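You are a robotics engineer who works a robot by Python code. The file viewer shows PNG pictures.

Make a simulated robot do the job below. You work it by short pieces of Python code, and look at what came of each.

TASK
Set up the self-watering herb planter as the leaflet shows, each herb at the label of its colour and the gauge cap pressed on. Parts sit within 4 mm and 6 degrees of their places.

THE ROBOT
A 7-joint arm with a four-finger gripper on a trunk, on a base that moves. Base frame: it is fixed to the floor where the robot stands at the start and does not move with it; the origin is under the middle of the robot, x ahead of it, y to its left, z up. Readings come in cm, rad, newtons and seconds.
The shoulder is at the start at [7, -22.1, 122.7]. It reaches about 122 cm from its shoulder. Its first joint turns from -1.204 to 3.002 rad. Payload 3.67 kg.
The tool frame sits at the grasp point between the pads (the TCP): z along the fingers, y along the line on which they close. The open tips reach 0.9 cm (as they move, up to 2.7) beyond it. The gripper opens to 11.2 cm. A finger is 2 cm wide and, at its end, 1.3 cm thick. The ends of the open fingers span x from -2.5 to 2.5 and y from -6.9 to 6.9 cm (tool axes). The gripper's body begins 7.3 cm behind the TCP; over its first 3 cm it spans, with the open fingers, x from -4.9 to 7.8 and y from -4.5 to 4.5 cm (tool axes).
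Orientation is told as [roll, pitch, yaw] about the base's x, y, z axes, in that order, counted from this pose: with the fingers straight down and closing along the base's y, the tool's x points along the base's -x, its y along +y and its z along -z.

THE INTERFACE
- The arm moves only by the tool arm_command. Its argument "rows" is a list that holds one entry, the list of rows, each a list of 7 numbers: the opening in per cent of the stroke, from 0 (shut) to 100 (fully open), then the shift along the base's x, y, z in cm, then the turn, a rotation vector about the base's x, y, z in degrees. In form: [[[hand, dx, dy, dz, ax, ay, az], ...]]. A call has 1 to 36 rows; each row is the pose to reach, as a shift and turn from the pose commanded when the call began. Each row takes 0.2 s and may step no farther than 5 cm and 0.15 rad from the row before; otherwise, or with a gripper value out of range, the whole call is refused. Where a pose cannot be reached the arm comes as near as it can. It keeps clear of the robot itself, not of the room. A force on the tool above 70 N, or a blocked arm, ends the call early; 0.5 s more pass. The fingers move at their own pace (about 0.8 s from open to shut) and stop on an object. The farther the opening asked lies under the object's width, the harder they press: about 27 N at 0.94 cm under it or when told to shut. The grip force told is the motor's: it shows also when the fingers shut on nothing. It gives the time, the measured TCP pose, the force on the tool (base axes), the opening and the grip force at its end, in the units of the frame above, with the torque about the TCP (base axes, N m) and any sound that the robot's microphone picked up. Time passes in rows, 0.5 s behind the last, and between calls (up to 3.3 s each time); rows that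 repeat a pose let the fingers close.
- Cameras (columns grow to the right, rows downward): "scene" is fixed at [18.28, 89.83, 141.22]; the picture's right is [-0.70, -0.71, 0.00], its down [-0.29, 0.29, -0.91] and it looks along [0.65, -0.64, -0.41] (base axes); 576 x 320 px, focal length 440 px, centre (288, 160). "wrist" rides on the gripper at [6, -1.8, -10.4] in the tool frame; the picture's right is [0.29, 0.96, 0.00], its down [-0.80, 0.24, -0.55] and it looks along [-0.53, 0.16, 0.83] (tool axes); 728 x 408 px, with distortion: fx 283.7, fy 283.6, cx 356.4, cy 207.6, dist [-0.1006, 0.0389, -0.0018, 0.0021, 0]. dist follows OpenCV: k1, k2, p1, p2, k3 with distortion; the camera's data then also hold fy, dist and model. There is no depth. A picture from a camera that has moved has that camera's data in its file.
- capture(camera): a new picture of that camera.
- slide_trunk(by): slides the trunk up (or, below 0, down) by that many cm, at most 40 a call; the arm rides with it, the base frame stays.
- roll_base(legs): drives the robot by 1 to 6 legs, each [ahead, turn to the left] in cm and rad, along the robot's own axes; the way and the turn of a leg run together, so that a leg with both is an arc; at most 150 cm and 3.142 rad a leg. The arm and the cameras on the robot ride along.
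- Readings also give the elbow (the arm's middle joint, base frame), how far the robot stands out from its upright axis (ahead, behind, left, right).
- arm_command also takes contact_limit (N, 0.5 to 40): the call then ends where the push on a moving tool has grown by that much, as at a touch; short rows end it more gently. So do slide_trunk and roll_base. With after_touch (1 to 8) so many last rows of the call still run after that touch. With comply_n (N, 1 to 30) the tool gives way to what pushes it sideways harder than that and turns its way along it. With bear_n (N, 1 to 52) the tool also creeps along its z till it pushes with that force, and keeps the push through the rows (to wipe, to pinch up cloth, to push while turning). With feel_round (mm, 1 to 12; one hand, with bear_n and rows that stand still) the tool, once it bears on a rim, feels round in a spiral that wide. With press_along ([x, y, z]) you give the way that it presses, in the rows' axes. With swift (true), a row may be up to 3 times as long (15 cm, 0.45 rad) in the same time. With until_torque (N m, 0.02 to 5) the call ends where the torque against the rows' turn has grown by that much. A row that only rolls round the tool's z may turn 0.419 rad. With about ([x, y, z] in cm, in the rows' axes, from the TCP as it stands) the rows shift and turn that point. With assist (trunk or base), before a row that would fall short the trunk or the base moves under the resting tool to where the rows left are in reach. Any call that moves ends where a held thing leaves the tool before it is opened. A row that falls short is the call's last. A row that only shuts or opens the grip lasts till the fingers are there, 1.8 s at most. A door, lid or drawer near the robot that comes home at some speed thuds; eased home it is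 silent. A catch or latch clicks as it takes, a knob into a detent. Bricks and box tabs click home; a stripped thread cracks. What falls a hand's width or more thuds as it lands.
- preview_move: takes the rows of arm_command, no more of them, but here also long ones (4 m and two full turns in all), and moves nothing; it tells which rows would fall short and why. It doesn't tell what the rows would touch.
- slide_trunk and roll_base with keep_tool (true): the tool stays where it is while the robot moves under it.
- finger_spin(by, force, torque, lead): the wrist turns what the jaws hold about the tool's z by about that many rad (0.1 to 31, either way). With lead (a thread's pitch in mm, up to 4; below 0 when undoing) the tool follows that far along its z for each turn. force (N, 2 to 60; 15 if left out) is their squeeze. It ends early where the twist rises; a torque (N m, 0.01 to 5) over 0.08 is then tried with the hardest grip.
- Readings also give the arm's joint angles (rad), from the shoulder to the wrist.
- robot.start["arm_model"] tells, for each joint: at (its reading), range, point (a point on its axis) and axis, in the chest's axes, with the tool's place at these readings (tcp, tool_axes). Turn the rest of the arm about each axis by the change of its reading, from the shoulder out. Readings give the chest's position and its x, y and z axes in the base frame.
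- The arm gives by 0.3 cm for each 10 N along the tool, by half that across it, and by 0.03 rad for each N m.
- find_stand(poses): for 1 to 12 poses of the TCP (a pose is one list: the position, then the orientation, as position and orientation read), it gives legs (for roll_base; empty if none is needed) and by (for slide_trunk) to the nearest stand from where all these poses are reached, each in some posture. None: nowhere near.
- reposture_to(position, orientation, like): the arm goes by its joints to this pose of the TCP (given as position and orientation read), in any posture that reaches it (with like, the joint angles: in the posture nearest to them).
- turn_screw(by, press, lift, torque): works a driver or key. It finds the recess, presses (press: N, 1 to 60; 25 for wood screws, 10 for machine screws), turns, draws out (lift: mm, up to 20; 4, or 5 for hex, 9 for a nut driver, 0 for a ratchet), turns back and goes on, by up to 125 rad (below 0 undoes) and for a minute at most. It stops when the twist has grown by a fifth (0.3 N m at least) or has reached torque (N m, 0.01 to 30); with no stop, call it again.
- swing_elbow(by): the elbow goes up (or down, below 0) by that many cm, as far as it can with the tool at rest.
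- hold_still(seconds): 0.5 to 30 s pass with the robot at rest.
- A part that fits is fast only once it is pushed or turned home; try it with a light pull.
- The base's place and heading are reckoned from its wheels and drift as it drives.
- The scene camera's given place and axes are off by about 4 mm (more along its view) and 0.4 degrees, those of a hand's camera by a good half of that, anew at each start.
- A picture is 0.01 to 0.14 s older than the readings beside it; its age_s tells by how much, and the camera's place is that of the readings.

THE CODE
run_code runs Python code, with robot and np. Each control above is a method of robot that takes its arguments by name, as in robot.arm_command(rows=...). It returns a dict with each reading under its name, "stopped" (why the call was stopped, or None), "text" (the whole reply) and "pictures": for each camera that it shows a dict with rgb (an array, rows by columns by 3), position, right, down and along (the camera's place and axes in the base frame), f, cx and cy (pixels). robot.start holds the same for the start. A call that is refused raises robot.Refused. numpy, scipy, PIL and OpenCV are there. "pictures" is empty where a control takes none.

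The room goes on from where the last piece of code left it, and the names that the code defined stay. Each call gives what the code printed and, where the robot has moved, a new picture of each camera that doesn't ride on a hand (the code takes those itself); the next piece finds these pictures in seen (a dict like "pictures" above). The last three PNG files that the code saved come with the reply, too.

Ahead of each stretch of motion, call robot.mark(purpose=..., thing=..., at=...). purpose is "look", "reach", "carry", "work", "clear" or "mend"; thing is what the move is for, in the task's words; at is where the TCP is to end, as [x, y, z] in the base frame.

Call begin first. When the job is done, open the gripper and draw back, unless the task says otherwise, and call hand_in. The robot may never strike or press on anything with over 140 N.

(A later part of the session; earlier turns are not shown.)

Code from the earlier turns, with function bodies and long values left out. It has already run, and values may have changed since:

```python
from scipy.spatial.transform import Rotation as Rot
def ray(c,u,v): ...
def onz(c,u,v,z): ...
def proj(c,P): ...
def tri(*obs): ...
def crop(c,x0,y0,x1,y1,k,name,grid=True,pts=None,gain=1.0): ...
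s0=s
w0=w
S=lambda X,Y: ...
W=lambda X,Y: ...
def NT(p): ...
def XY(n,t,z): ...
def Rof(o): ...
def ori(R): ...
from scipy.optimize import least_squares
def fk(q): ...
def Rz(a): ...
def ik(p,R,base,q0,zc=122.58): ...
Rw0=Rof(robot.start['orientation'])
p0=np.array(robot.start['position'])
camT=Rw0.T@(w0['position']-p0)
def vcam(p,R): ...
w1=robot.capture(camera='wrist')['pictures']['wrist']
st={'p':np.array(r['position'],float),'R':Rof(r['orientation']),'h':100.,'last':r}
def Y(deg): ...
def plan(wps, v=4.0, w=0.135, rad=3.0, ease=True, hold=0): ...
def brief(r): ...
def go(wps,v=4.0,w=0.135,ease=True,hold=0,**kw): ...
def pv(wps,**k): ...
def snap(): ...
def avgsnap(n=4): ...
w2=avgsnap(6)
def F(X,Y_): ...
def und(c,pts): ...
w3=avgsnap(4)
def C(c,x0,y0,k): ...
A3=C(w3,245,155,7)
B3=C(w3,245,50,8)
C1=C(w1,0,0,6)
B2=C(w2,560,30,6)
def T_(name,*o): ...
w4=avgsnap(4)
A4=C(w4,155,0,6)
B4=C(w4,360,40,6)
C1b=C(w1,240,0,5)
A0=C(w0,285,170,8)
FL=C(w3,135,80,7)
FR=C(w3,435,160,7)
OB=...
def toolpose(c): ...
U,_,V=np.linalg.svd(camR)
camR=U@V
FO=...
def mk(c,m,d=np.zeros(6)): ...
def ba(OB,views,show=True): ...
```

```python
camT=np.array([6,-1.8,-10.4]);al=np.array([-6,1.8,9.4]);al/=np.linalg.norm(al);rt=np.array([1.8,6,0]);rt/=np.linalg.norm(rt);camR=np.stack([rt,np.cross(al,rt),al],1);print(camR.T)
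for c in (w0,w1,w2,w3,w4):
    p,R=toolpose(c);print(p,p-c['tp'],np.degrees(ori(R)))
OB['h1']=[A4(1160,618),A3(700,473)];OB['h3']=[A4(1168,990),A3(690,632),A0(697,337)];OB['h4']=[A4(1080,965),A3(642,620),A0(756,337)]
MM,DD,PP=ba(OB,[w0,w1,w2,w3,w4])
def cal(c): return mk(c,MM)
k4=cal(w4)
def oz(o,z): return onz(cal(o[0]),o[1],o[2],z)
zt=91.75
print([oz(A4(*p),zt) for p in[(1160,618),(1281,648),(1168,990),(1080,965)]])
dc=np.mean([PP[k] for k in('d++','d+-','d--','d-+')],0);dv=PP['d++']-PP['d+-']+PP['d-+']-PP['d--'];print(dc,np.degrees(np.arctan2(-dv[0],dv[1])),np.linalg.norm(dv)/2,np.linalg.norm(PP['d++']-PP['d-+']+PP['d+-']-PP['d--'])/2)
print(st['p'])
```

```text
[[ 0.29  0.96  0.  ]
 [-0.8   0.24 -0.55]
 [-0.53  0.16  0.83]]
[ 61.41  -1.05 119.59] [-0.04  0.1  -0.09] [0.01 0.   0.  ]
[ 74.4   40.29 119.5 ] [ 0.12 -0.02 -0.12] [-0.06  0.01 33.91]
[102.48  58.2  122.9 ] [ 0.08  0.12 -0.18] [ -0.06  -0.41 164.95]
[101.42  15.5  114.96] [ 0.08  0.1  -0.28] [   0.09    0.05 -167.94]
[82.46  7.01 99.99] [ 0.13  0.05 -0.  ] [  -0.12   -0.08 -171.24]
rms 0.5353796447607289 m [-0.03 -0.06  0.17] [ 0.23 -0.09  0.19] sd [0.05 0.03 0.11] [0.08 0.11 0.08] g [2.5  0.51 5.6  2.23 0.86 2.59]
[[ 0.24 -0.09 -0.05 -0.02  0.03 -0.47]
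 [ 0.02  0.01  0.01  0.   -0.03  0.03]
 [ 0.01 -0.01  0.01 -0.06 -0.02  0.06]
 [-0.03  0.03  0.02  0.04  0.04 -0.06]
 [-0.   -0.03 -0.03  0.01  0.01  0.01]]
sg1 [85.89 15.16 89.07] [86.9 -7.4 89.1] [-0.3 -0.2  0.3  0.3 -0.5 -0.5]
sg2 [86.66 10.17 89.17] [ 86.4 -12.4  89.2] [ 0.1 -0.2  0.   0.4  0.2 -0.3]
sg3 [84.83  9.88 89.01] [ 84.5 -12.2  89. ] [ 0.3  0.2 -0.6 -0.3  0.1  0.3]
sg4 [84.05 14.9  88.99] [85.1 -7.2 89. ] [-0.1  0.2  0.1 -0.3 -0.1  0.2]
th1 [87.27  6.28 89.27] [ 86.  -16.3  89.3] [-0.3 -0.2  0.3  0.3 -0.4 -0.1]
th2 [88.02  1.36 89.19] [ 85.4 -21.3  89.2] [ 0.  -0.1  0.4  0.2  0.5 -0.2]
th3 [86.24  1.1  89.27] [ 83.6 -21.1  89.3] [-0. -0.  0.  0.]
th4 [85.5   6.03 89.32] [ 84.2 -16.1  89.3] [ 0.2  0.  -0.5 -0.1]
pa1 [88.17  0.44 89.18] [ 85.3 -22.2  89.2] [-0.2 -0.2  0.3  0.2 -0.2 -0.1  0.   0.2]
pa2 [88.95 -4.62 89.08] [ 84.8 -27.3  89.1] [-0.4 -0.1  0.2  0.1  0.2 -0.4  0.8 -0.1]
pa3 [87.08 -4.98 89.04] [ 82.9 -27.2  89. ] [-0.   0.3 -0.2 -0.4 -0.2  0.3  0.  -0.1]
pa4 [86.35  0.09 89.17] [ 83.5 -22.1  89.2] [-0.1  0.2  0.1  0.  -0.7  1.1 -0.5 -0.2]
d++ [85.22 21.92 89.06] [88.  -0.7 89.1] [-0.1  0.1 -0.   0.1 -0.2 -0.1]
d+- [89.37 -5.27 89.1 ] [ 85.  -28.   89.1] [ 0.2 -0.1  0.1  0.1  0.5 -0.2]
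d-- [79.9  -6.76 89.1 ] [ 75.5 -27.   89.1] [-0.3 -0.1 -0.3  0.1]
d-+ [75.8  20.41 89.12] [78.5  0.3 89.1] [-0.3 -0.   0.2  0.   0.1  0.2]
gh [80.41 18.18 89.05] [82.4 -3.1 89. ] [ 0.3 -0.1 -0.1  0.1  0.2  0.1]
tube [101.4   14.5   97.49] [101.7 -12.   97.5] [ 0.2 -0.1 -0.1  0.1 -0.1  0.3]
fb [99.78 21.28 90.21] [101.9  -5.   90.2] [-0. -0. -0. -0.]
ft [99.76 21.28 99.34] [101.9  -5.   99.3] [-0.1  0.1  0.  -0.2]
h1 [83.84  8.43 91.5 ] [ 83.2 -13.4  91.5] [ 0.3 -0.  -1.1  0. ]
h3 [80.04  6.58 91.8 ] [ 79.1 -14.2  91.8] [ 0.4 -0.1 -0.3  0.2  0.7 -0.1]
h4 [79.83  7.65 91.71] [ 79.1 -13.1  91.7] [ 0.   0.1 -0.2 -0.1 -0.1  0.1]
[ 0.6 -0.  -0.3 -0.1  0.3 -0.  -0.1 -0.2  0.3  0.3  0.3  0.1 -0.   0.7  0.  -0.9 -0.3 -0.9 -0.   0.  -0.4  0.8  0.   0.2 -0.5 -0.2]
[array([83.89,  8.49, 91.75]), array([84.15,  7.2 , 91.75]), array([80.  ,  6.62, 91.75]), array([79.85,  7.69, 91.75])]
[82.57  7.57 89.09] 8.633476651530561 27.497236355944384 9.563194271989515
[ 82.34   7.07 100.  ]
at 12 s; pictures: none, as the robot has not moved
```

```python
def sync(c):
    p,R=toolpose(c);st['p']=p;st['R']=R
def grip(h,n=1,**kw):
    r=robot.arm_command(rows=[[[h,0,0,0,0,0,0]]*n],**kw);st['h']=h;st['last']=r;brief(r);return r
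def goclose(wps,h,v=4.0,w=0.135,**kw):
    rows,p,R,_=plan(wps,v,w);rows.append([h]+rows[-1][1:])
    r=robot.arm_command(rows=[rows],**kw);st.update(last=r,h=h)
    if r['stopped']: st['p']=np.array(r['position'],float);st['R']=Rof(r['orientation'])
    else: st['p']=p;st['R']=R
    print(len(rows),'rows; want',np.round(p,2));brief(r);return r
sync(w4)
robot.mark(purpose='reach',thing='deck of the planter',at=[81.97,7.5,92.2])
r=go([([81.97,7.5,96],Y(188.63),33),([81.97,7.5,92.2],None,28)],v=2.5)
if not r['stopped'] and abs(r['ft_force'][2])<4: r=grip(0)
w5=avgsnap(3);print(toolpose(w5)[0])
crop(w5,0,0,728,408,2,'a.png',gain=1.3)
```

```text
5 rows; want [81.97  7.5  92.2 ]
t 14.3 pos [81.94, 7.34, 92.29] ori [0.006, 0.0, -2.991] F [1.2, 0.3, 0.0] T [0.0, -0.01, 0.01] w 3.14 0.1 stop None
   joint angles: [2.384, 1.072, 0.401, 2.37, -1.609, -1.033, -1.611]
   joints allow a turn about the tool's z of: [4.538, -1.396]
t 14.9 pos [81.88, 7.32, 92.3] ori [0.009, 0.0, -2.988] F [-0.1, 0.3, 0.1] T [-0.02, 0.0, -0.03] w 1.17 27.1 stop None
   mean force: [-0.45, -0.09, 0.35]
   joint angles: [2.384, 1.068, 0.401, 2.37, -1.607, -1.033, -1.611]
   joints allow a turn about the tool's z of: [4.538, -1.396]
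[82.    7.51 92.07]
at 15 s; pictures: scene, a.png
```

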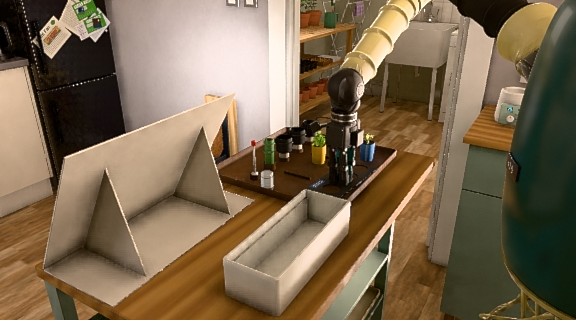

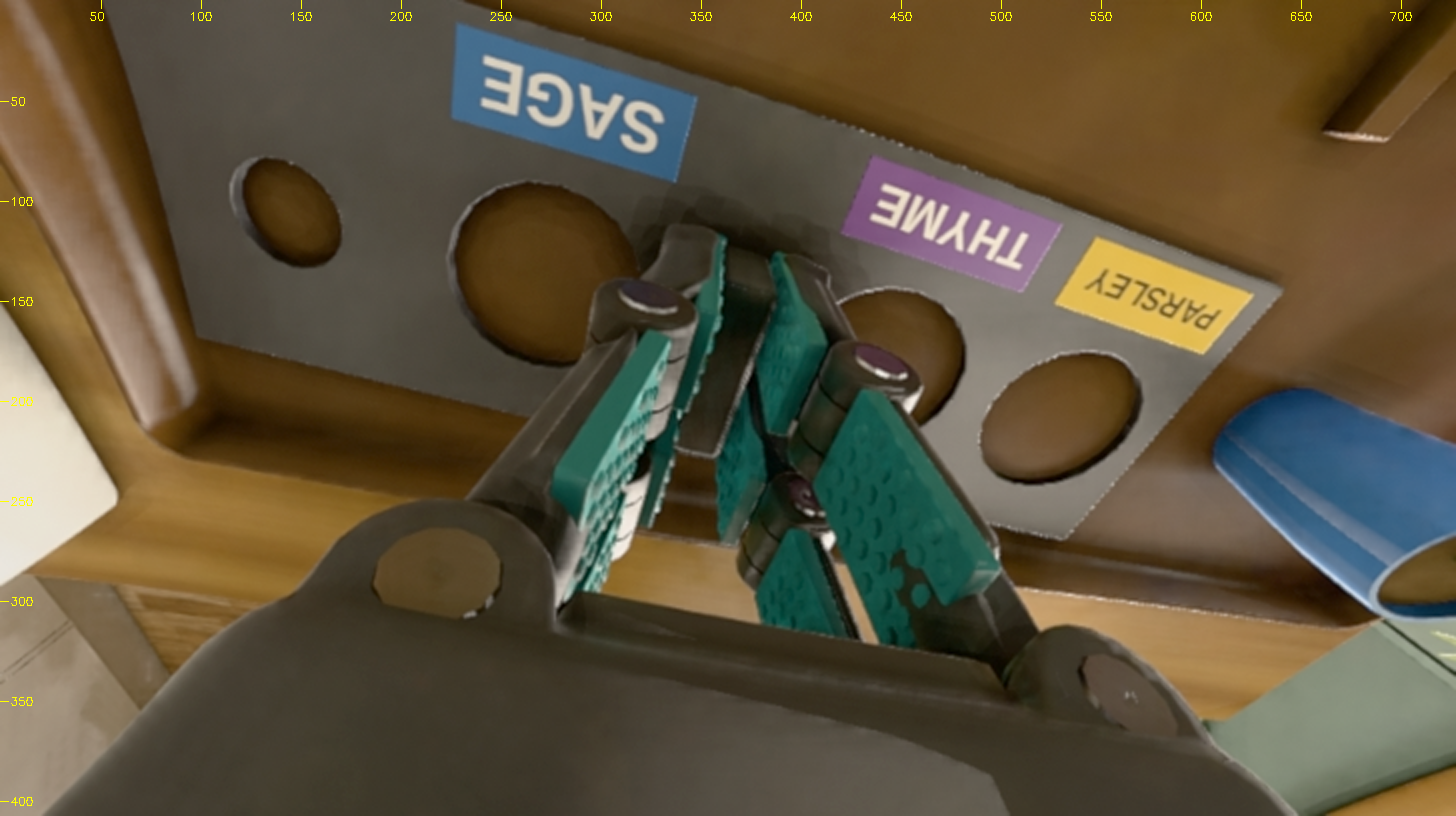

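```python
crop(w4,0,40,150,270,5,'a.png')
crop(w3,0,140,240,280,5,'b.png')
crop(w2,360,260,560,330,6,'c.png')
```

```text
at 15 s; pictures: a.png, b.png, c.png
```

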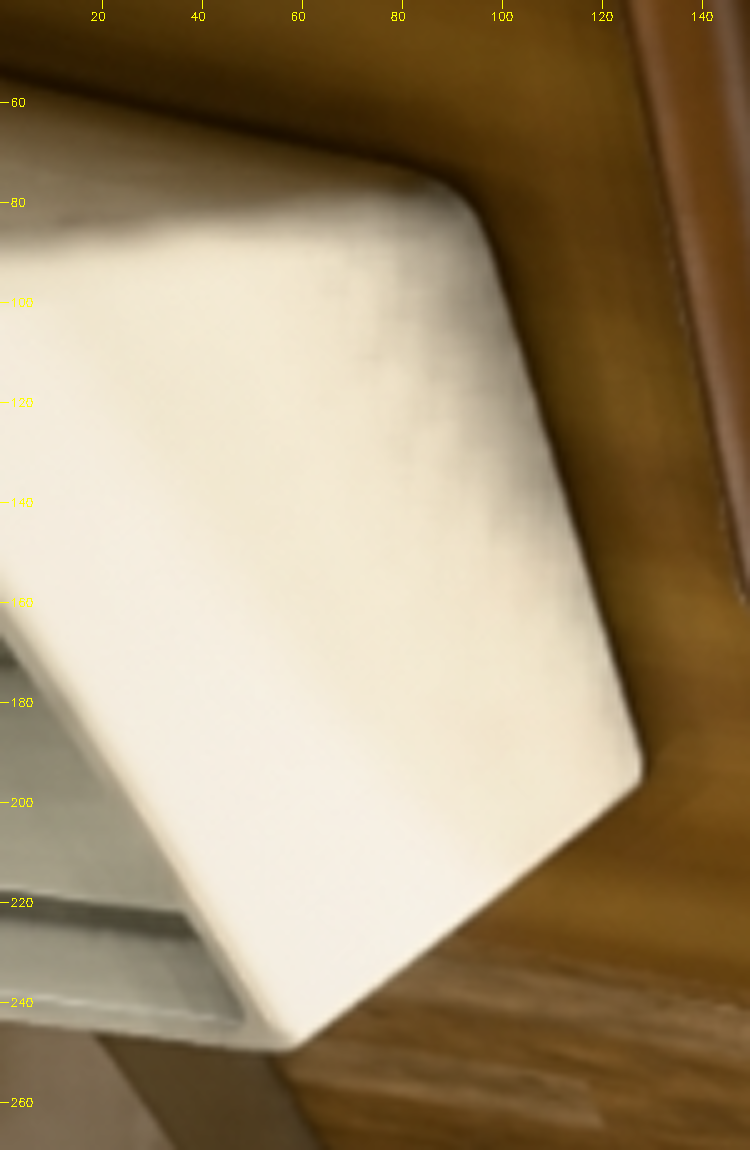

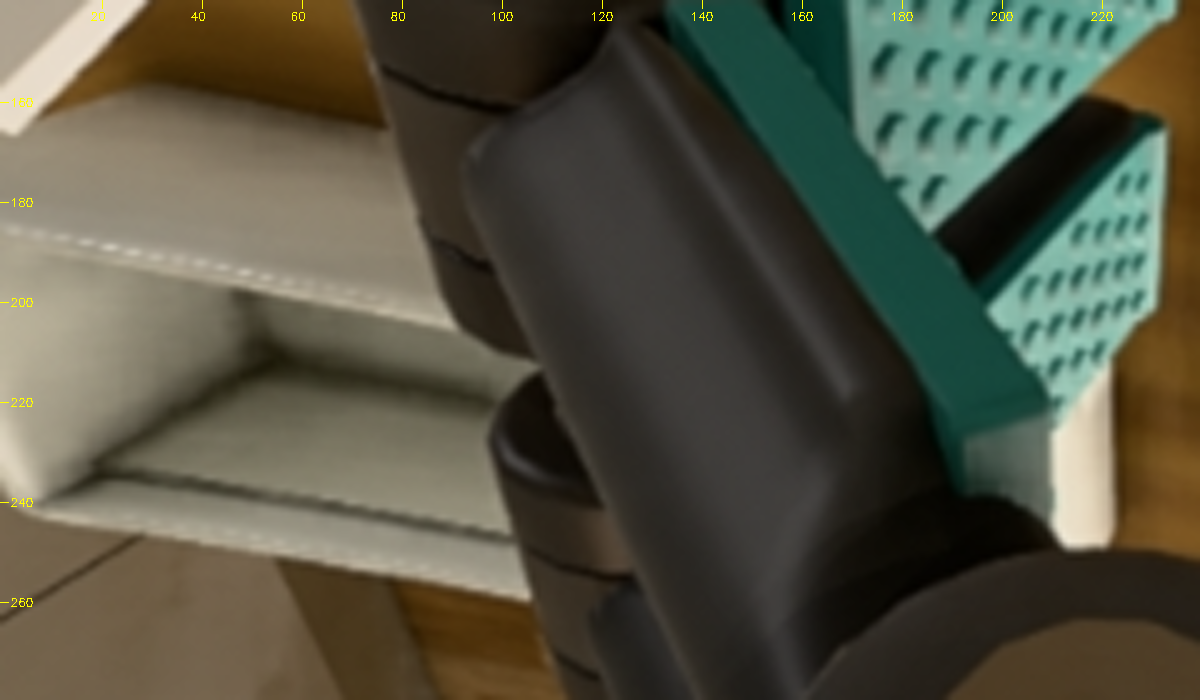

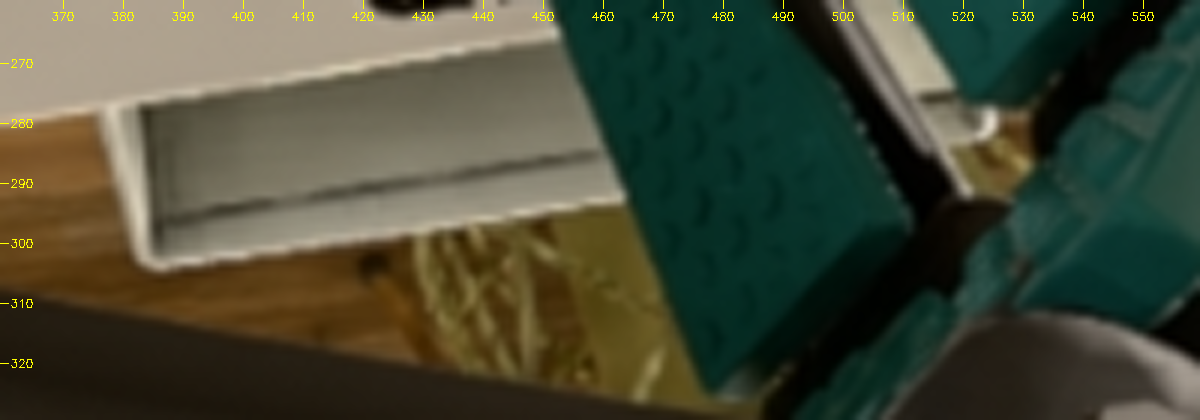

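```python
from scipy.ndimage import map_coordinates,gaussian_filter
def edgeref(c,uv,nrm,half=3.,sig=.6,sign=0):
    im=gaussian_filter(c['rgb'].astype(float),(sig,sig,0));s=np.arange(-half,half+.01,.1);out=[];G=[]
    for p,n in zip(uv,nrm):
        t=np.array([-n[1],n[0]]);pr=0
        for o in(-1,0,1):
            q=p+s[:,None]*n+o*t;pr=pr+np.stack([map_coordinates(im[...,k],[q[:,1],q[:,0]],order=1,mode='nearest') for k in range(3)],1)/3
        d=gaussian_filter(pr,(3,0),order=(1,0))*10
        g=np.linalg.norm(d,axis=1) if sign==0 else sign*d.sum(1)/1.7
        i=np.argmax(g);out.append(p+s[i]*n);G.append(g[i] if 2<i<len(s)-3 else 0)
    return np.array(out),np.array(G)
def seg(a,b,n=8,**k):
    c=a[0];p=np.array(a[1:]);q=np.array(b[1:]);uv=p+(q-p)*np.linspace(0,1,n)[:,None];d=(q-p)/np.linalg.norm(q-p)
    o,g=edgeref(c,uv,[np.array([-d[1],d[0]])]*n,**k);return c,o[g>3]
T4=C(w4,0,40,5);T3=C(w3,0,140,5);T2=C(w2,360,260,6)
# line: (a, b) box corners as (sn,st,top)
EL=[(seg(C1b(100,20),C1b(1040,745)),(1,-1,1),(1,1,1)),(seg(C1b(1110,740),C1b(1395,448)),(1,1,1),(-1,1,1)),(seg(C1b(1035,18),C1b(1395,380)),(-1,-1,1),(-1,1,1)),
(seg(T4(20,1024),T4(260,1049)),(-1,-1,1),(-1,1,1)),(seg(T4(500,280),T4(635,720)),(1,-1,0),(-1,-1,0)),
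(seg(T3(60,521),T3(515,597)),(-1,-1,1),(-1,1,1)),(seg(T2(180,268),T2(610,206)),(-1,-1,1),(-1,1,1)),(seg(T2(103,130),T2(133,245)),(1,1,1),(-1,1,1)),
(seg(T4(20,78),T4(380,158)),(1,-1,0),(1,1,0)),(seg(T4(320,1030),T4(620,797)),(-1,-1,0),(-1,-1,1))]
def bc(x,s): return np.r_[x[:2],0]+Rz(x[2])@[s[0]*x[3]/2,s[1]*x[4]/2,0]+[0,0,x[5] if s[2] else x[6]]
def fbox(x):
    e=[]
    for j,((c,uv),a,b) in enumerate(EL):
        k=cal(c);A=bc(x,a);B=bc(x,b);ee=[]
        for u,v in uv:
            o,d=ray(k,u,v);n=np.cross(d,B-A);ee.append((A-o)@n/np.linalg.norm(n))
        e.append(np.array(ee)*(0.3 if j==9 else 1))
    return e
rb=least_squares(lambda x:np.r_[np.concatenate(fbox(x)),(x[6]-88.1)*.3],[67.4,39.8,.26,10.6,28.5,96,88]);BX=rb.x
print(BX,np.degrees(BX[2]));[print(e) for e in fbox(BX)]
k1=cal(w1)
def boxloc(p): return Rz(-BX[2])@(np.array(p)-[BX[0],BX[1],0])
print(boxloc(onz(cal(w4),*T4(243,1022)[1:],BX[5])),boxloc(onz(cal(w2),*T2(153,257)[1:],BX[5])))
for z in (94.2,94.6,95): print(z,boxloc(onz(cal(w4),*T4(195,940)[1:],z)),boxloc(onz(k1,*C1b(1355,412)[1:],z)),boxloc(onz(cal(w2),*T2(400,188)[1:],z)))
```

```text
[68.16 39.17  0.25 10.98 28.78 95.93 88.39] 14.312814778551
[-0.08 -0.07 -0.06 -0.06 -0.05 -0.03 -0.02 -0.01]
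[0.09 0.11 0.11 0.09 0.1  0.12 0.1  0.12]
[-0.03 -0.03 -0.01 -0.02 -0.   -0.01  0.01  0.02]
[-0.03 -0.02 -0.01  0.    0.01  0.   -0.01 -0.03]
[0.01 0.03 0.01 0.01 0.02 0.02 0.02 0.02]
[-0.04 -0.   -0.05 -0.01 -0.01 -0.01 -0.04  0.01]
[0.06 0.05 0.09 0.05 0.12 0.06 0.07 0.06]
[-0.11 -0.1  -0.07 -0.11 -0.08 -0.05 -0.06 -0.17]
[0.06 0.04 0.05 0.05 0.05 0.06 0.05 0.04]
[-0.06 -0.06 -0.06 -0.06 -0.06 -0.06 -0.06 -0.07]
[ -4.89 -13.77  95.93] [-4.8  13.96 95.93]
94.2 [ -5.21 -11.43  94.2 ] [-4.88 13.8  94.2 ] [-5.24  5.15 94.2 ]
94.6 [ -4.78 -11.98  94.6 ] [-4.81 13.6  94.6 ] [-4.74  5.19 94.6 ]
95 [ -4.35 -12.53  95.  ] [-4.74 13.4  95.  ] [-4.23  5.22 95.  ]
at 15 s; pictures: none, as the robot has not moved
```

```python
sync(w5)
nB=Rz(BX[2])@[1,0,0];tB=Rz(BX[2])@[0,1,0];cB=np.r_[BX[:2],0];yawB=np.degrees(BX[2]);Z=np.array([0,0,1.])
tgt=cB-0.57*nB
robot.mark(purpose='carry',thing='deck of the planter',at=list(np.round(tgt+98*Z,2)))
p=st['p'].copy()
r=go([(p+2.5*Z,None,0,2.0),(p+9.5*Z+2*tB,None,0,3.),(p+10.5*Z+8*tB-2*nB,Y(190)),(tgt+102*Z-2*tB,Y(180+yawB)),(tgt+100.4*Z,None,None,2.)],v=3.5)
w6=avgsnap(3);print(toolpose(w6)[0],np.degrees(ori(toolpose(w6)[1])))
crop(w6,0,0,728,408,2,'a.png',gain=1.1)
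```

```text
16 rows; want [ 67.61  39.03 100.4 ]
t 18.5 pos [67.51, 38.97, 100.47] ori [-0.001, -0.001, -2.9] F [0.3, -1.0, -0.5] T [0.02, -0.03, 0.02] w 1.17 26.6 stop None
   joint angles: [2.211, 0.342, 0.89, 2.159, -1.222, -0.923, -1.306]
   joints allow a turn about the tool's z of: [4.189, -1.745]
[ 67.64  39.01 100.47] [  -0.03   -0.02 -166.05]
at 19 s; pictures: scene, a.png
```

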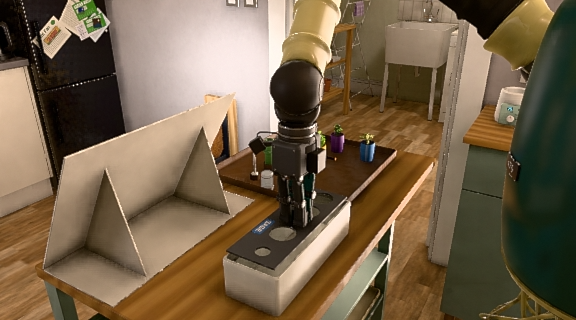

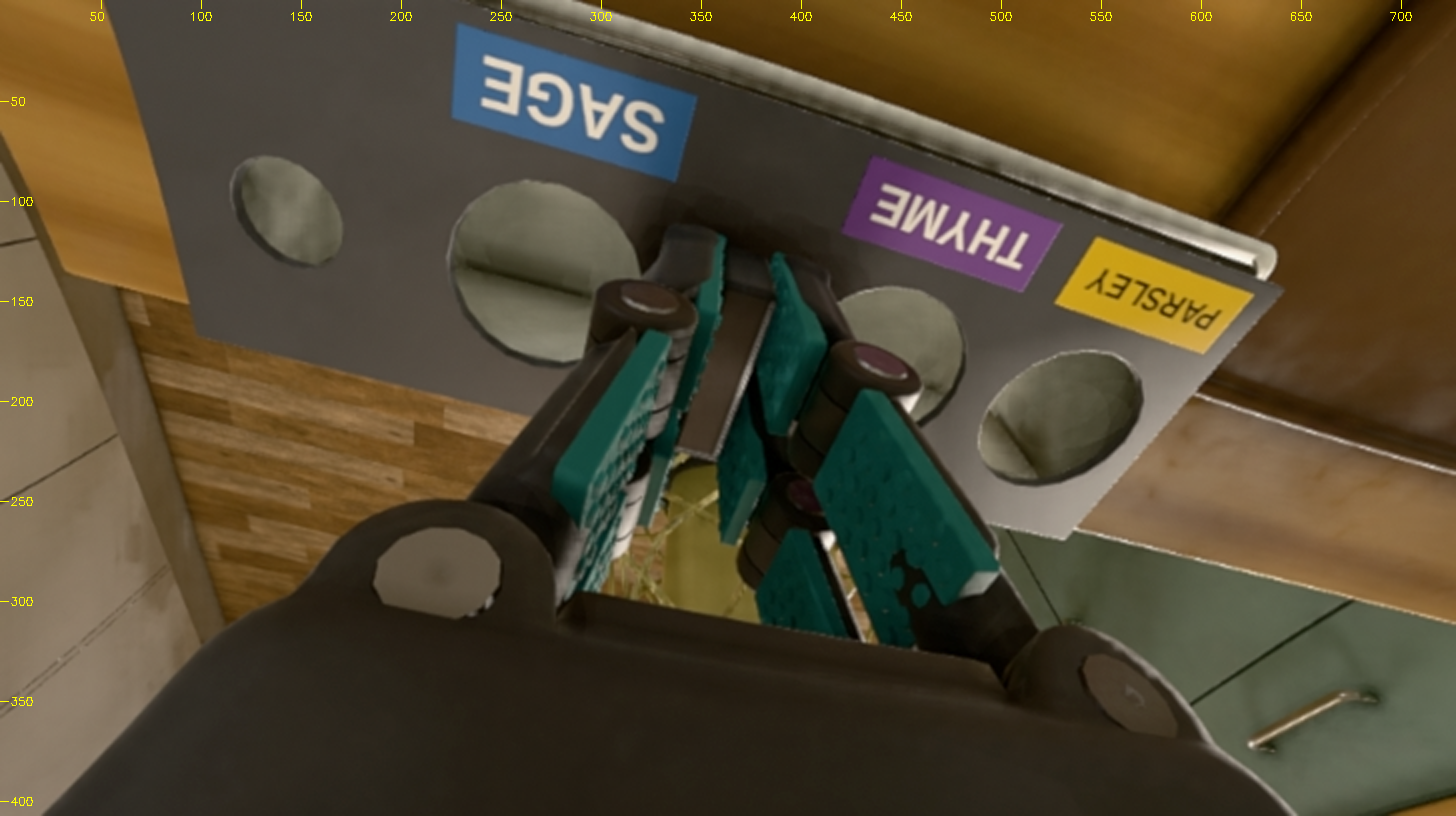

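```python
k6=cal(w6);k5=cal(w5)
crop(w6,530,80,660,200,9,'a.png',gain=1.1)
crop(w6,220,0,380,70,8,'b.png',gain=1.1)
D6=C(w6,0,0,2)
p5,R5=toolpose(w5);p6,R6=toolpose(w6)
# deck edges: where they lie now, at the deck's own plane
def deckpt(c,u,v):
    q=onz(k5,u,v,89.09);return p6+R6@R5.T@(q-p5)
for nm,a,b in [('+n',D6(620,42),D6(1240,270)),('-n',D6(220,343),D6(510,411)),('+t',D6(120,20),D6(190,310)),('-t',D6(1270,305),D6(1085,520))]:
    c,uv=seg(a,b,half=2.5);print(nm,np.array([boxloc(deckpt(c,*u)) for u in uv]).T)
c,uv=seg(D6(620,12),D6(1230,228));print('rim +n',np.array([boxloc(onz(k6,*u,BX[5])) for u in uv]).T)
```

```text
+n [[  4.99   4.99   4.98   4.88   4.88   4.86   4.84   4.83]
 [  3.71   1.83  -0.12  -2.17  -4.36  -6.73  -9.31 -12.09]
 [ 97.5   97.49  97.48  97.47  97.45  97.44  97.42  97.41]]
-n [[-4.47 -4.48 -4.45 -4.47 -4.48 -4.49 -4.49 -4.51]
 [13.02 11.91 10.77  9.62  8.47  7.31  6.14  4.96]
 [97.58 97.57 97.57 97.56 97.55 97.55 97.54 97.53]]
+t [[ 1.98  1.22  0.4  -0.48 -1.46 -2.52 -3.69]
 [13.54 13.59 13.6  13.6  13.62 13.62 13.64]
 [97.57 97.57 97.57 97.58 97.58 97.58 97.58]]
-t [[  4.29   3.39   2.42   1.37   0.26  -0.95  -2.23  -3.6 ]
 [-13.66 -13.64 -13.62 -13.63 -13.6  -13.62 -13.59 -13.57]
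 [ 97.4   97.4   97.4   97.41  97.41  97.41  97.41  97.42]]
rim +n [[  5.53   5.54   5.53   5.55   5.56   5.56   5.56   5.58]
 [  4.05   2.04  -0.04  -2.21  -4.51  -6.98  -9.64 -12.48]
 [ 95.93  95.93  95.93  95.93  95.93  95.93  95.93  95.93]]
at 19 s; pictures: a.png, b.png
```

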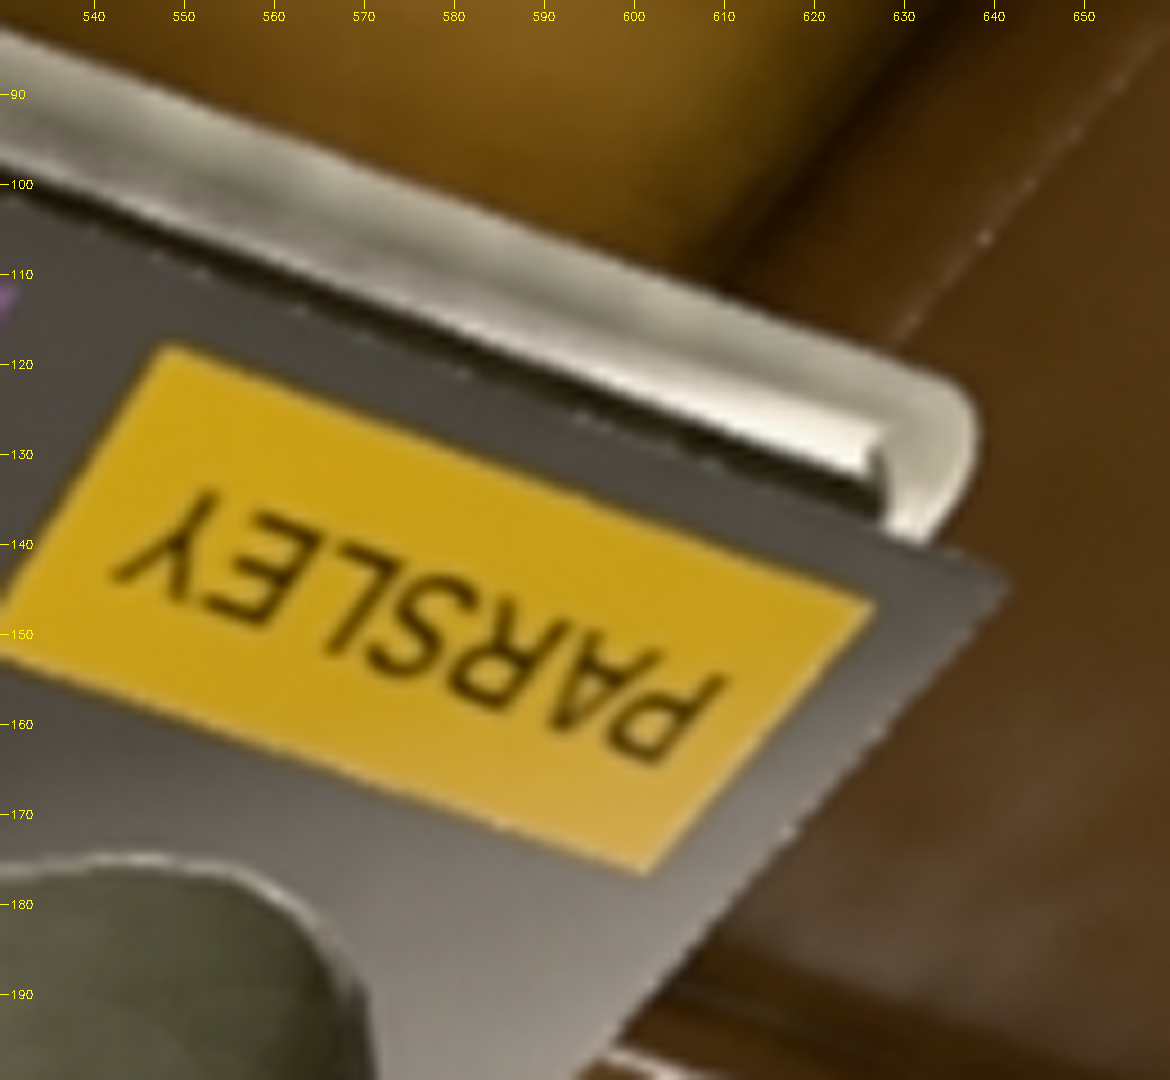

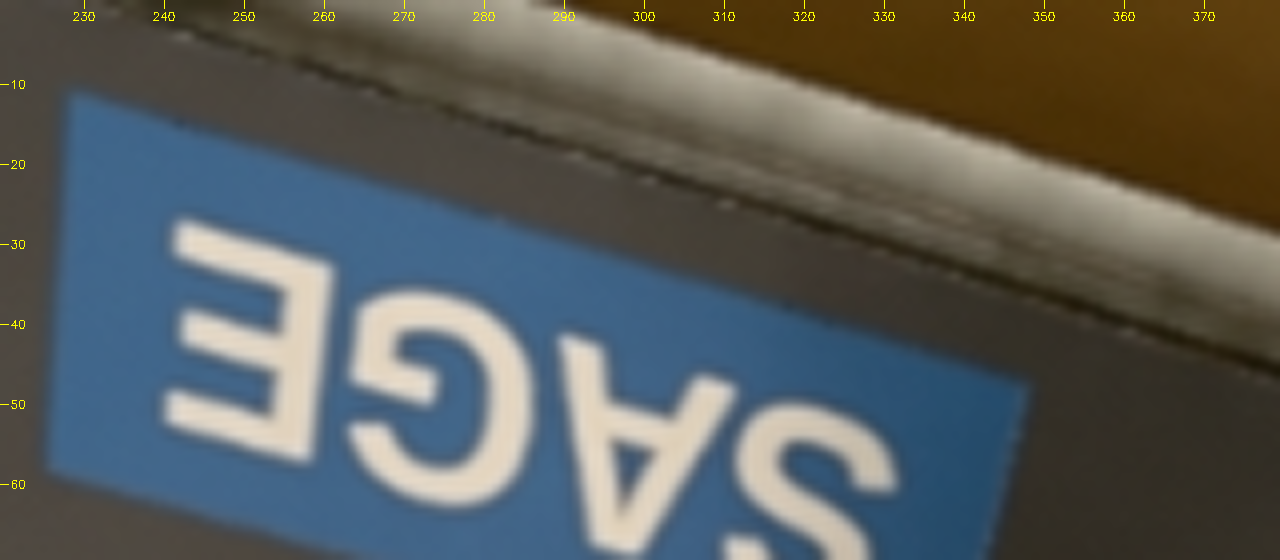

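```python
E6=C(w6,530,80,9)
for nm,p in [('inner corner',(888,430)),('outer end',(965,492)),('outer end',(930,540)),('inner end',(882,520)),('ledge',(860,478)),('outer +n',(850,335))]:
    print(nm,[boxloc(onz(k6,*E6(*p)[1:],z)) for z in (95.93,95.75,94.6)])
D5=C(w5,0,0,2)
print(tri((k5,*D5(457,23)[1:]),(cal(w4),*OB['sg1'][0][1:])),tri((k5,*E6(875,603)[1:]),(cal(w4),*OB['pa2'][0][1:])))
print(np.degrees(ori(R5)))
print(np.linalg.norm(onz(k5,*D5(457,23)[1:],89.09)-onz(k5,*E6(875,603)[1:],89.09)),np.linalg.norm(PP['sg1']-PP['pa2']))
```

```text
inner corner [array([  5.24, -13.76,  95.93]), array([  5.23, -13.95,  95.75]), array([  5.22, -15.16,  94.6 ])]
outer end [array([  5.06, -14.54,  95.93]), array([  5.06, -14.74,  95.75]), array([  5.03, -16.01,  94.6 ])]
outer end [array([  4.75, -14.58,  95.93]), array([  4.75, -14.78,  95.75]), array([  4.69, -16.06,  94.6 ])]
inner end [array([  4.77, -14.18,  95.93]), array([  4.76, -14.38,  95.75]), array([  4.71, -15.62,  94.6 ])]
ledge [array([  4.95, -13.83,  95.93]), array([  4.94, -14.02,  95.75]), array([  4.9 , -15.24,  94.6 ])]
outer +n [array([  5.63, -13.08,  95.93]), array([  5.63, -13.26,  95.75]), array([  5.65, -14.41,  94.6 ])]
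(array([85.88, 15.23, 88.89]), [0.01, 0.01]) (array([89.  , -4.88, 88.73]), [0.02, 0.02])
[   0.32    0.12 -171.2 ]
19.865912412077435 20.013844191864564
at 19 s; pictures: none, as the robot has not moved
```

```python
sync(w6)
p=st['p']-0.05*nB-0.03*tB;p[2]=0
robot.mark(purpose='carry',thing='deck of the planter',at=list(np.round(p+98*Z,2)))
r=go([(p+99.7*Z,Y(194.4),0,.45),(p+98.5*Z,None,0,.45),(p+97.4*Z,None,0,.2)],contact_limit=4)
w7=avgsnap(3);print(toolpose(w7)[0],np.degrees(ori(toolpose(w7)[1])))
crop(w7,0,0,728,408,2,'a.png',gain=1.1)
```

```text
12 rows; want [67.6  38.97 97.4 ]
t 21.2 pos [67.48, 38.81, 98.02] ori [-0.001, 0.001, -2.891] F [-0.6, -0.7, 3.1] T [-0.24, 0.05, 0.01] w 1.17 26.9 stop stopped in row 11: the force on the tool changed by as much as was asked; the commanded pose now lies on the row's line, as far along as the tool got
   joint angles: [2.178, 0.326, 0.869, 2.161, -1.267, -0.897, -1.286]
   joints allow a turn about the tool's z of: [4.189, -1.745]
   stopped in row 11: the force on the tool changed by as much as was asked; the commanded pose now lies on the row's line, as far along as the tool got
[67.56 38.96 97.86] [   0.05    0.06 -165.54]
at 21 s; pictures: scene, a.png
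```

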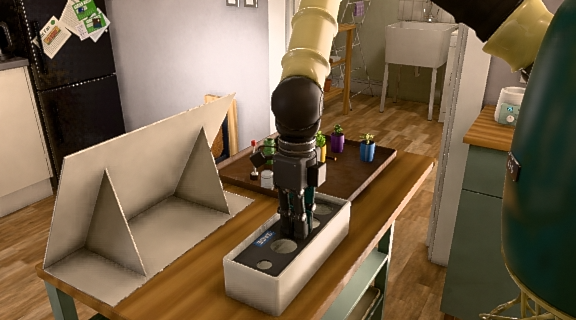

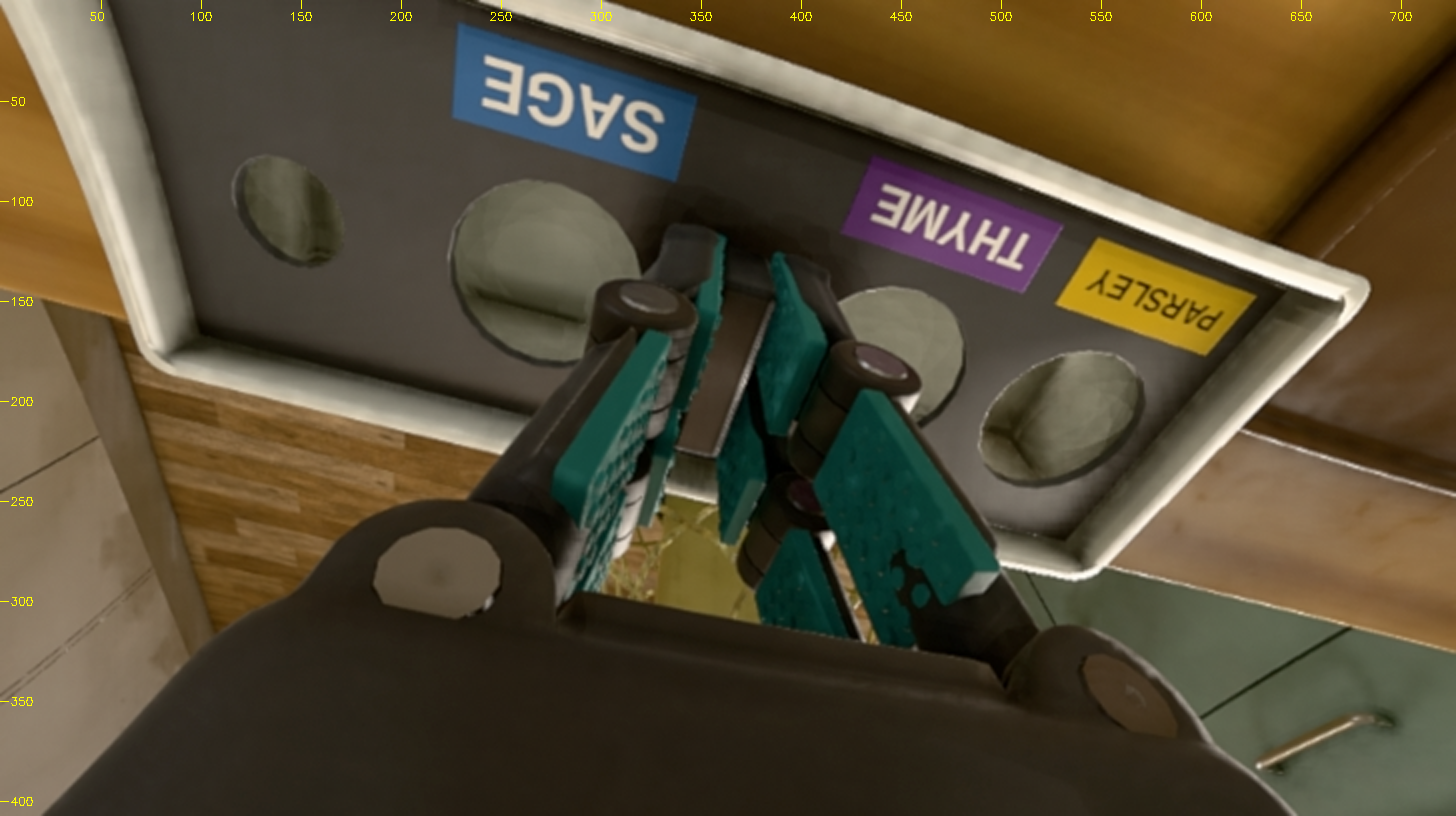

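```python
crop(w3,395,75,595,190,7,'a.png',gain=2.0)
crop(s0,240,112,345,195,12,'b.png',gain=1.6)
crop(w2,670,50,728,130,10,'c.png',gain=2.0)
```

```text
at 21 s; pictures: a.png, b.png, c.png
```

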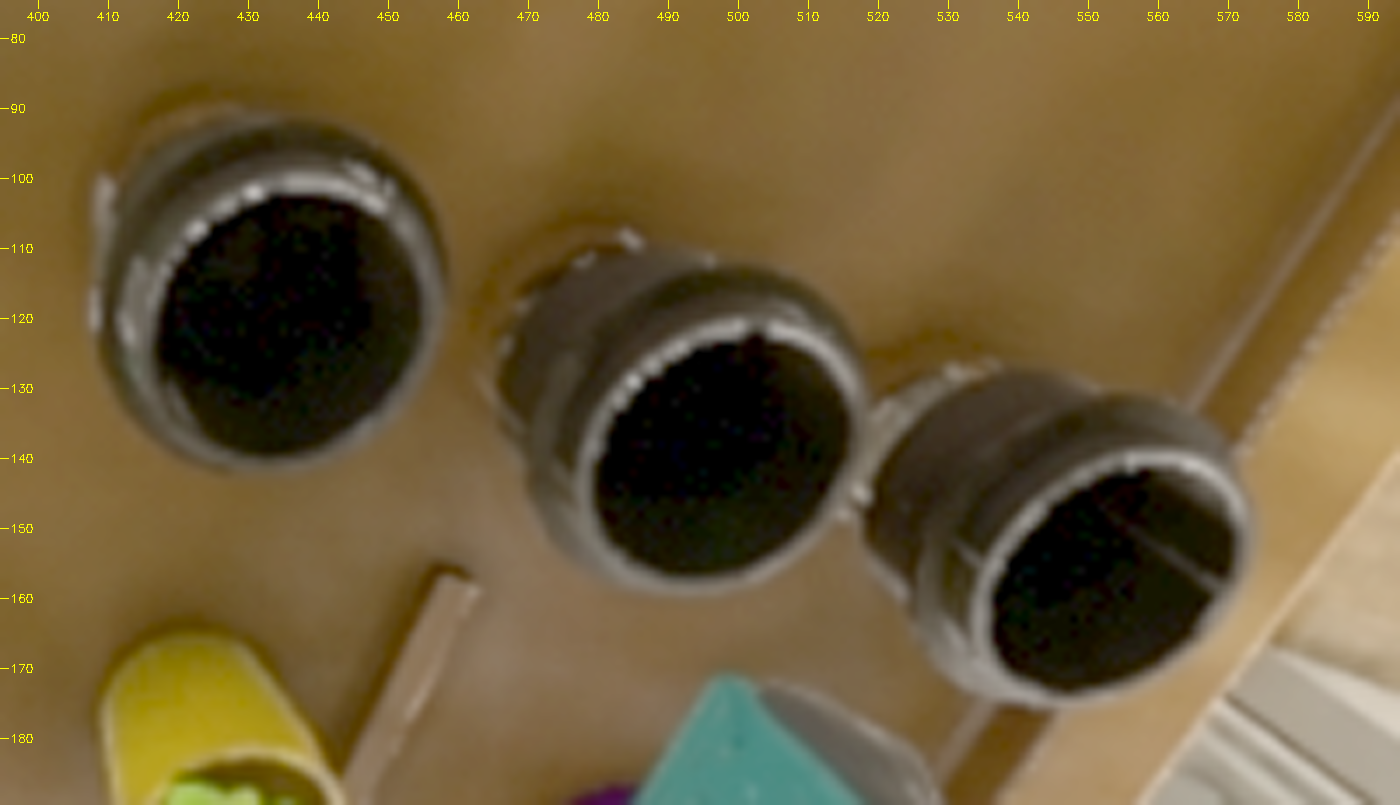

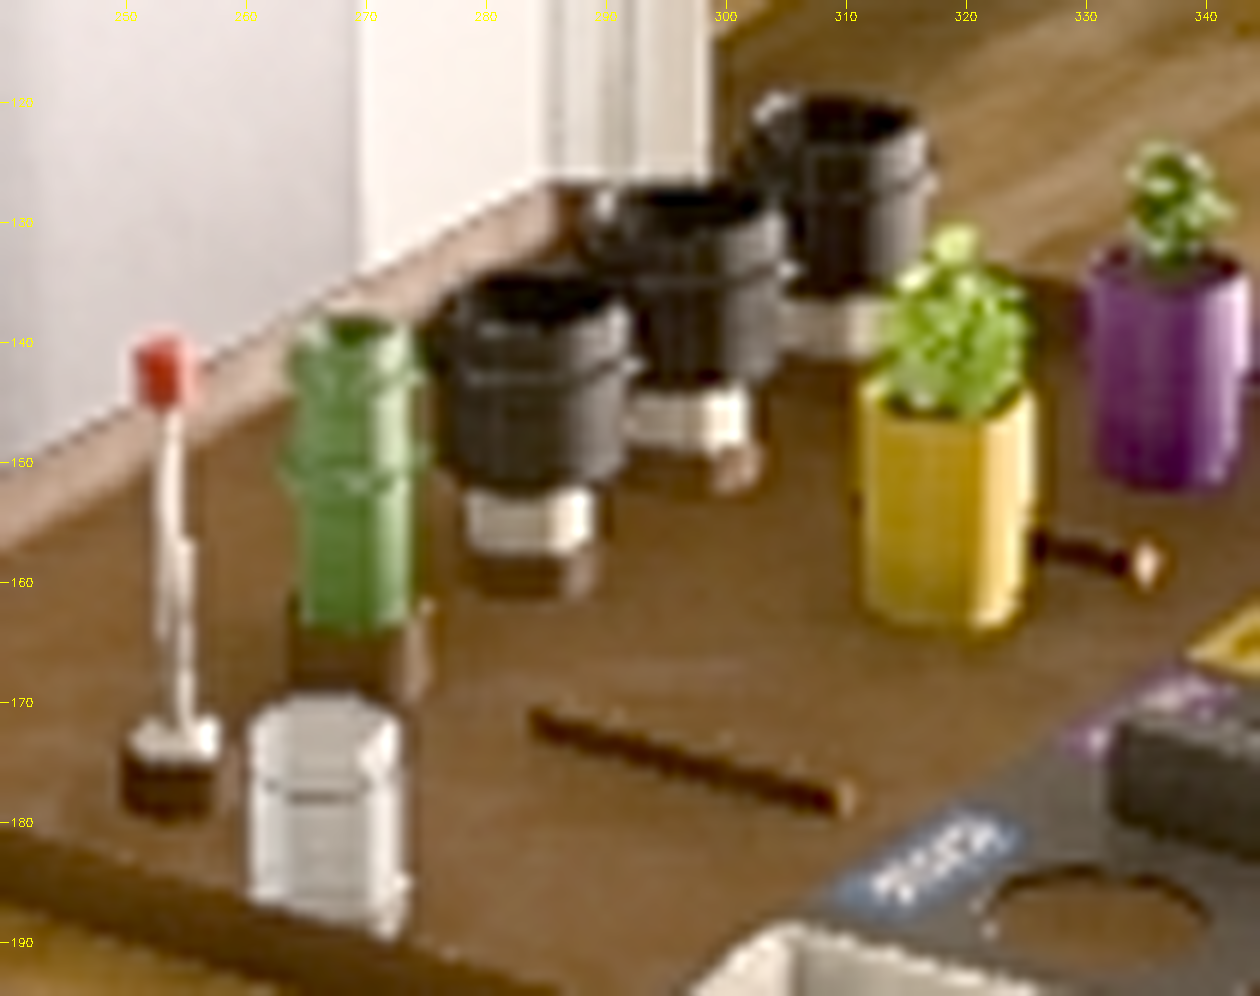

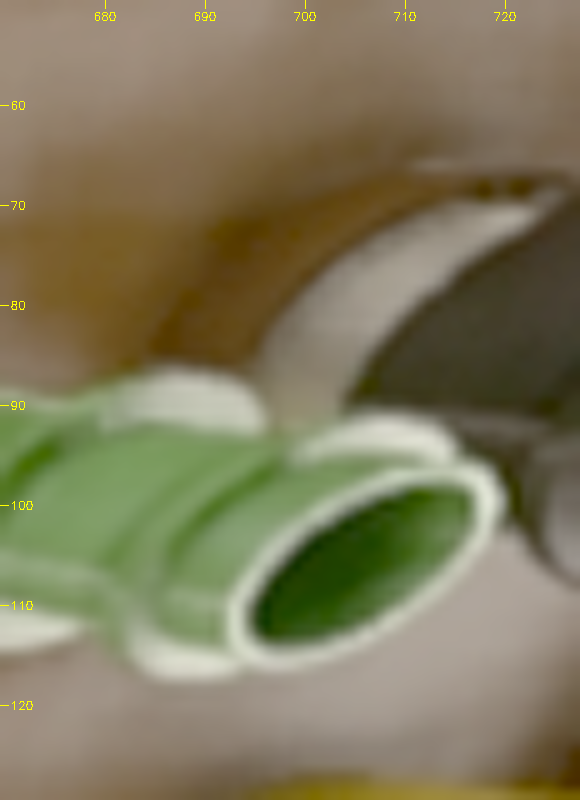

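```python
K3=C(w3,395,75,7);SB=C(s0,240,112,12)
SP=[(PP['tube'],SB(353,330)),(PP['ft'],SB(163,347)),(PP['fb'],SB(175,735)),(bc(BX,(-1,-1,1)),S(857,509)),(bc(BX,(-1,1,1)),S(492,903)),(bc(BX,(1,1,1)),S(212,793)),(bc(BX,(1,-1,1)),S(630,446))]
def mks(x):
    M=Rot.from_rotvec(x[3:]).as_matrix()@np.stack([s0['right'],s0['down'],s0['along']],1);o=dict(s0);o.update(position=s0['position']+x[:3],right=M[:,0],down=M[:,1],along=M[:,2]);return o
rs=least_squares(lambda x:np.r_[np.concatenate([(proj(mks(x),p)[0]-o[1:])/.5 for p,o in SP]),x[:3]/.7,x[3:]/.01],np.zeros(6));ks=mks(rs.x);print(rs.x,rs.fun[:14]*.5)
def kk(o): return (ks if o[0] is s0 else cal(o[0]),o[1],o[2])
def T_(name,*o):
    p,e=tri(*[kk(a) for a in o]);print(name,p,NT(p),e);return p
cups=[T_('cup1',K3(291,327),SB(533,297)),T_('cup2',K3(724,457),SB(686,203)),T_('cup3',K3(1113,579),SB(842,115))]
for nm,p in [('top',(535,297)),('collar',(535,345)),('bottom',(535,465)),('socket top',(530,540)),('base',(530,585))]:
    o,d=ray(ks,*SB(*p)[1:]);k=(cups[0][:2]-o[:2])@d[:2]/(d[:2]@d[:2]);print(nm,o+k*d)
k3=cal(w3);print([np.linalg.norm(onz(k3,*K3(*p)[1:],cups[0][2])-cups[0]) for p in[(158,330),(422,325),(291,192),(285,457),(442,330),(280,473)]])
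k7=cal(w7);D7=C(w7,0,0,2)
def fitcirc(k,c0,r0,z,ang=(0,360),n=36,half=3.,it=2,sign=0,fixr=False,thr=3,ret=False):
    x=np.r_[c0[:2],r0];A=np.radians(np.concatenate([np.linspace(a,b,n) for a,b in np.reshape(ang,(-1,2))]));U=np.stack([np.cos(A),np.sin(A),0*A],1)
    for i in range(it):
        cc=np.r_[x[:2],z];uv=proj(k,cc+x[2]*U);tg=proj(k,cc+x[2]*(U+.01*np.cross(Z,U)))-uv;nr=np.c_[tg[:,1],-tg[:,0]];nr/=np.linalg.norm(nr,axis=1)[:,None]
        nr*=np.sign(np.sum(nr*(proj(k,cc+1.05*x[2]*U)-uv),1))[:,None]
        o,g=edgeref(k,uv,nr,half=half if i<it-1 else min(half,2.5),sign=sign);o=o[g>thr];Q=np.array([onz(k,*u,z) for u in o])
        f=least_squares(lambda y:np.r_[np.linalg.norm(Q[:,:2]-y[:2],axis=1)-y[2],(y[2]-r0)*(30 if fixr else 0)],x,loss='cauchy',f_scale=.03);x=f.x
    print('circle',x,'z',round(z,2),'n',len(o),'mad',round(float(np.median(abs(f.fun))),3))
    return (np.r_[x[:2],z],x[2],o) if ret else np.r_[x[:2],z]
zd=94.8
for nm,p,r0 in [('gauge',(288,212),1.2),('sage',(547,272),2.25),('thyme',(880,360),2.25),('parsley',(1062,418),2.25)]:
    q=onz(k7,*D7(*p)[1:],zd);print(nm,q,boxloc(q))
```

```text
[ 1.32 -0.33 -0.32 -0.   -0.   -0.01] [-0.15 -0.09  0.55  0.25  0.57 -0.03  0.09 -0.05  0.02 -0.02  0.08  0.01 -1.13 -0.07]
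cup1 [103.12   7.1   95.76] [101.5 -19.6  95.8] [0.04, 0.04]
cup2 [104.88  -0.05  95.85] [101.4 -27.   95.8] [0.01, 0.01]
cup3 [106.54  -7.47  95.84] [101.1 -34.6  95.8] [0.15, 0.15]
top [103.06   7.04  95.78]
collar [103.06   7.04  94.55]
bottom [103.07   7.05  91.44]
socket top [103.16   7.14  89.46]
base [103.16   7.14  88.27]
[np.float64(2.0232411844979215), np.float64(1.9602492448353794), np.float64(2.0441930958662775), np.float64(2.004429727249952), np.float64(2.276579036031103), np.float64(2.261799478851557)]
gauge [64.99 49.45 94.8 ] [-0.53 10.75 94.8 ]
sage [66.77 43.39 94.8 ] [-0.3   4.43 94.8 ]
thyme [69.07 34.87 94.8 ] [-0.18 -4.4  94.8 ]
parsley [70.41 29.03 94.8 ] [ -0.33 -10.39  94.8 ]
at 21 s; pictures: none, as the robot has not moved
```

```python
def opengo(h,wps,v=4.0,w=0.135,**kw):
    st['h']=h;rows,p,R,h2=plan(wps,v,w);rows=[[h,0,0,0,0,0,0]]+rows
    r=robot.arm_command(rows=[rows],**kw);st.update(last=r,h=h2)
    if r['stopped']: st['p']=np.array(r['position'],float);st['R']=Rof(r['orientation'])
    else: st['p']=p;st['R']=R
    print(len(rows),'rows; want',np.round(p,2));brief(r);return r
def xy(p,z): return np.array([p[0],p[1],z],float)
sync(w7);p=st['p'].copy()
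robot.mark(purpose='clear',thing='deck of the planter',at=list(np.round(p+5*Z,2)))
r=opengo(28,[(p+4.5*Z,None,28,3.)])
w8=avgsnap(3)
robot.mark(purpose='reach',thing='first wick cup',at=list(np.round(xy(cups[0],97.4),2)))
r=go([(XY(80,13,106),Y(178),35),(XY(96,-15,106.5),Y(118),60),(xy(cups[0],103),Y(104.3),60)])
w9=avgsnap(4);print(toolpose(w9)[0],np.degrees(ori(toolpose(w9)[1])))
crop(w8,0,0,728,408,2,'a.png',gain=1.1)
crop(w9,0,0,728,408,2,'b.png',gain=1.4)
```

```text
4 rows; want [ 67.56  38.96 102.36]
t 22.7 pos [67.48, 38.88, 102.56] ori [-0.001, 0.001, -2.891] F [0.2, 0.7, 0.7] T [-0.03, 0.02, -0.02] w 3.16 0.0 stop None
   joint angles: [2.238, 0.354, 0.906, 2.161, -1.183, -0.946, -1.337]
   joints allow a turn about the tool's z of: [4.189, -1.745]
14 rows; want [103.12   7.1  103.  ]
t 26.7 pos [102.83, 7.1, 103.16] ori [0.0, -0.003, 1.822] F [-1.3, -0.7, -0.1] T [0.01, -0.01, 0.04] w 6.73 0.1 stop None
   joint angles: [2.529, 0.942, 0.335, 1.908, -1.168, -1.082, -0.698]
   joints allow a turn about the tool's z of: [5.411, -2.269]
[103.04   7.08 103.11] [ -0.05  -0.14 104.36]
at 27 s; pictures: scene, a.png, b.png
```

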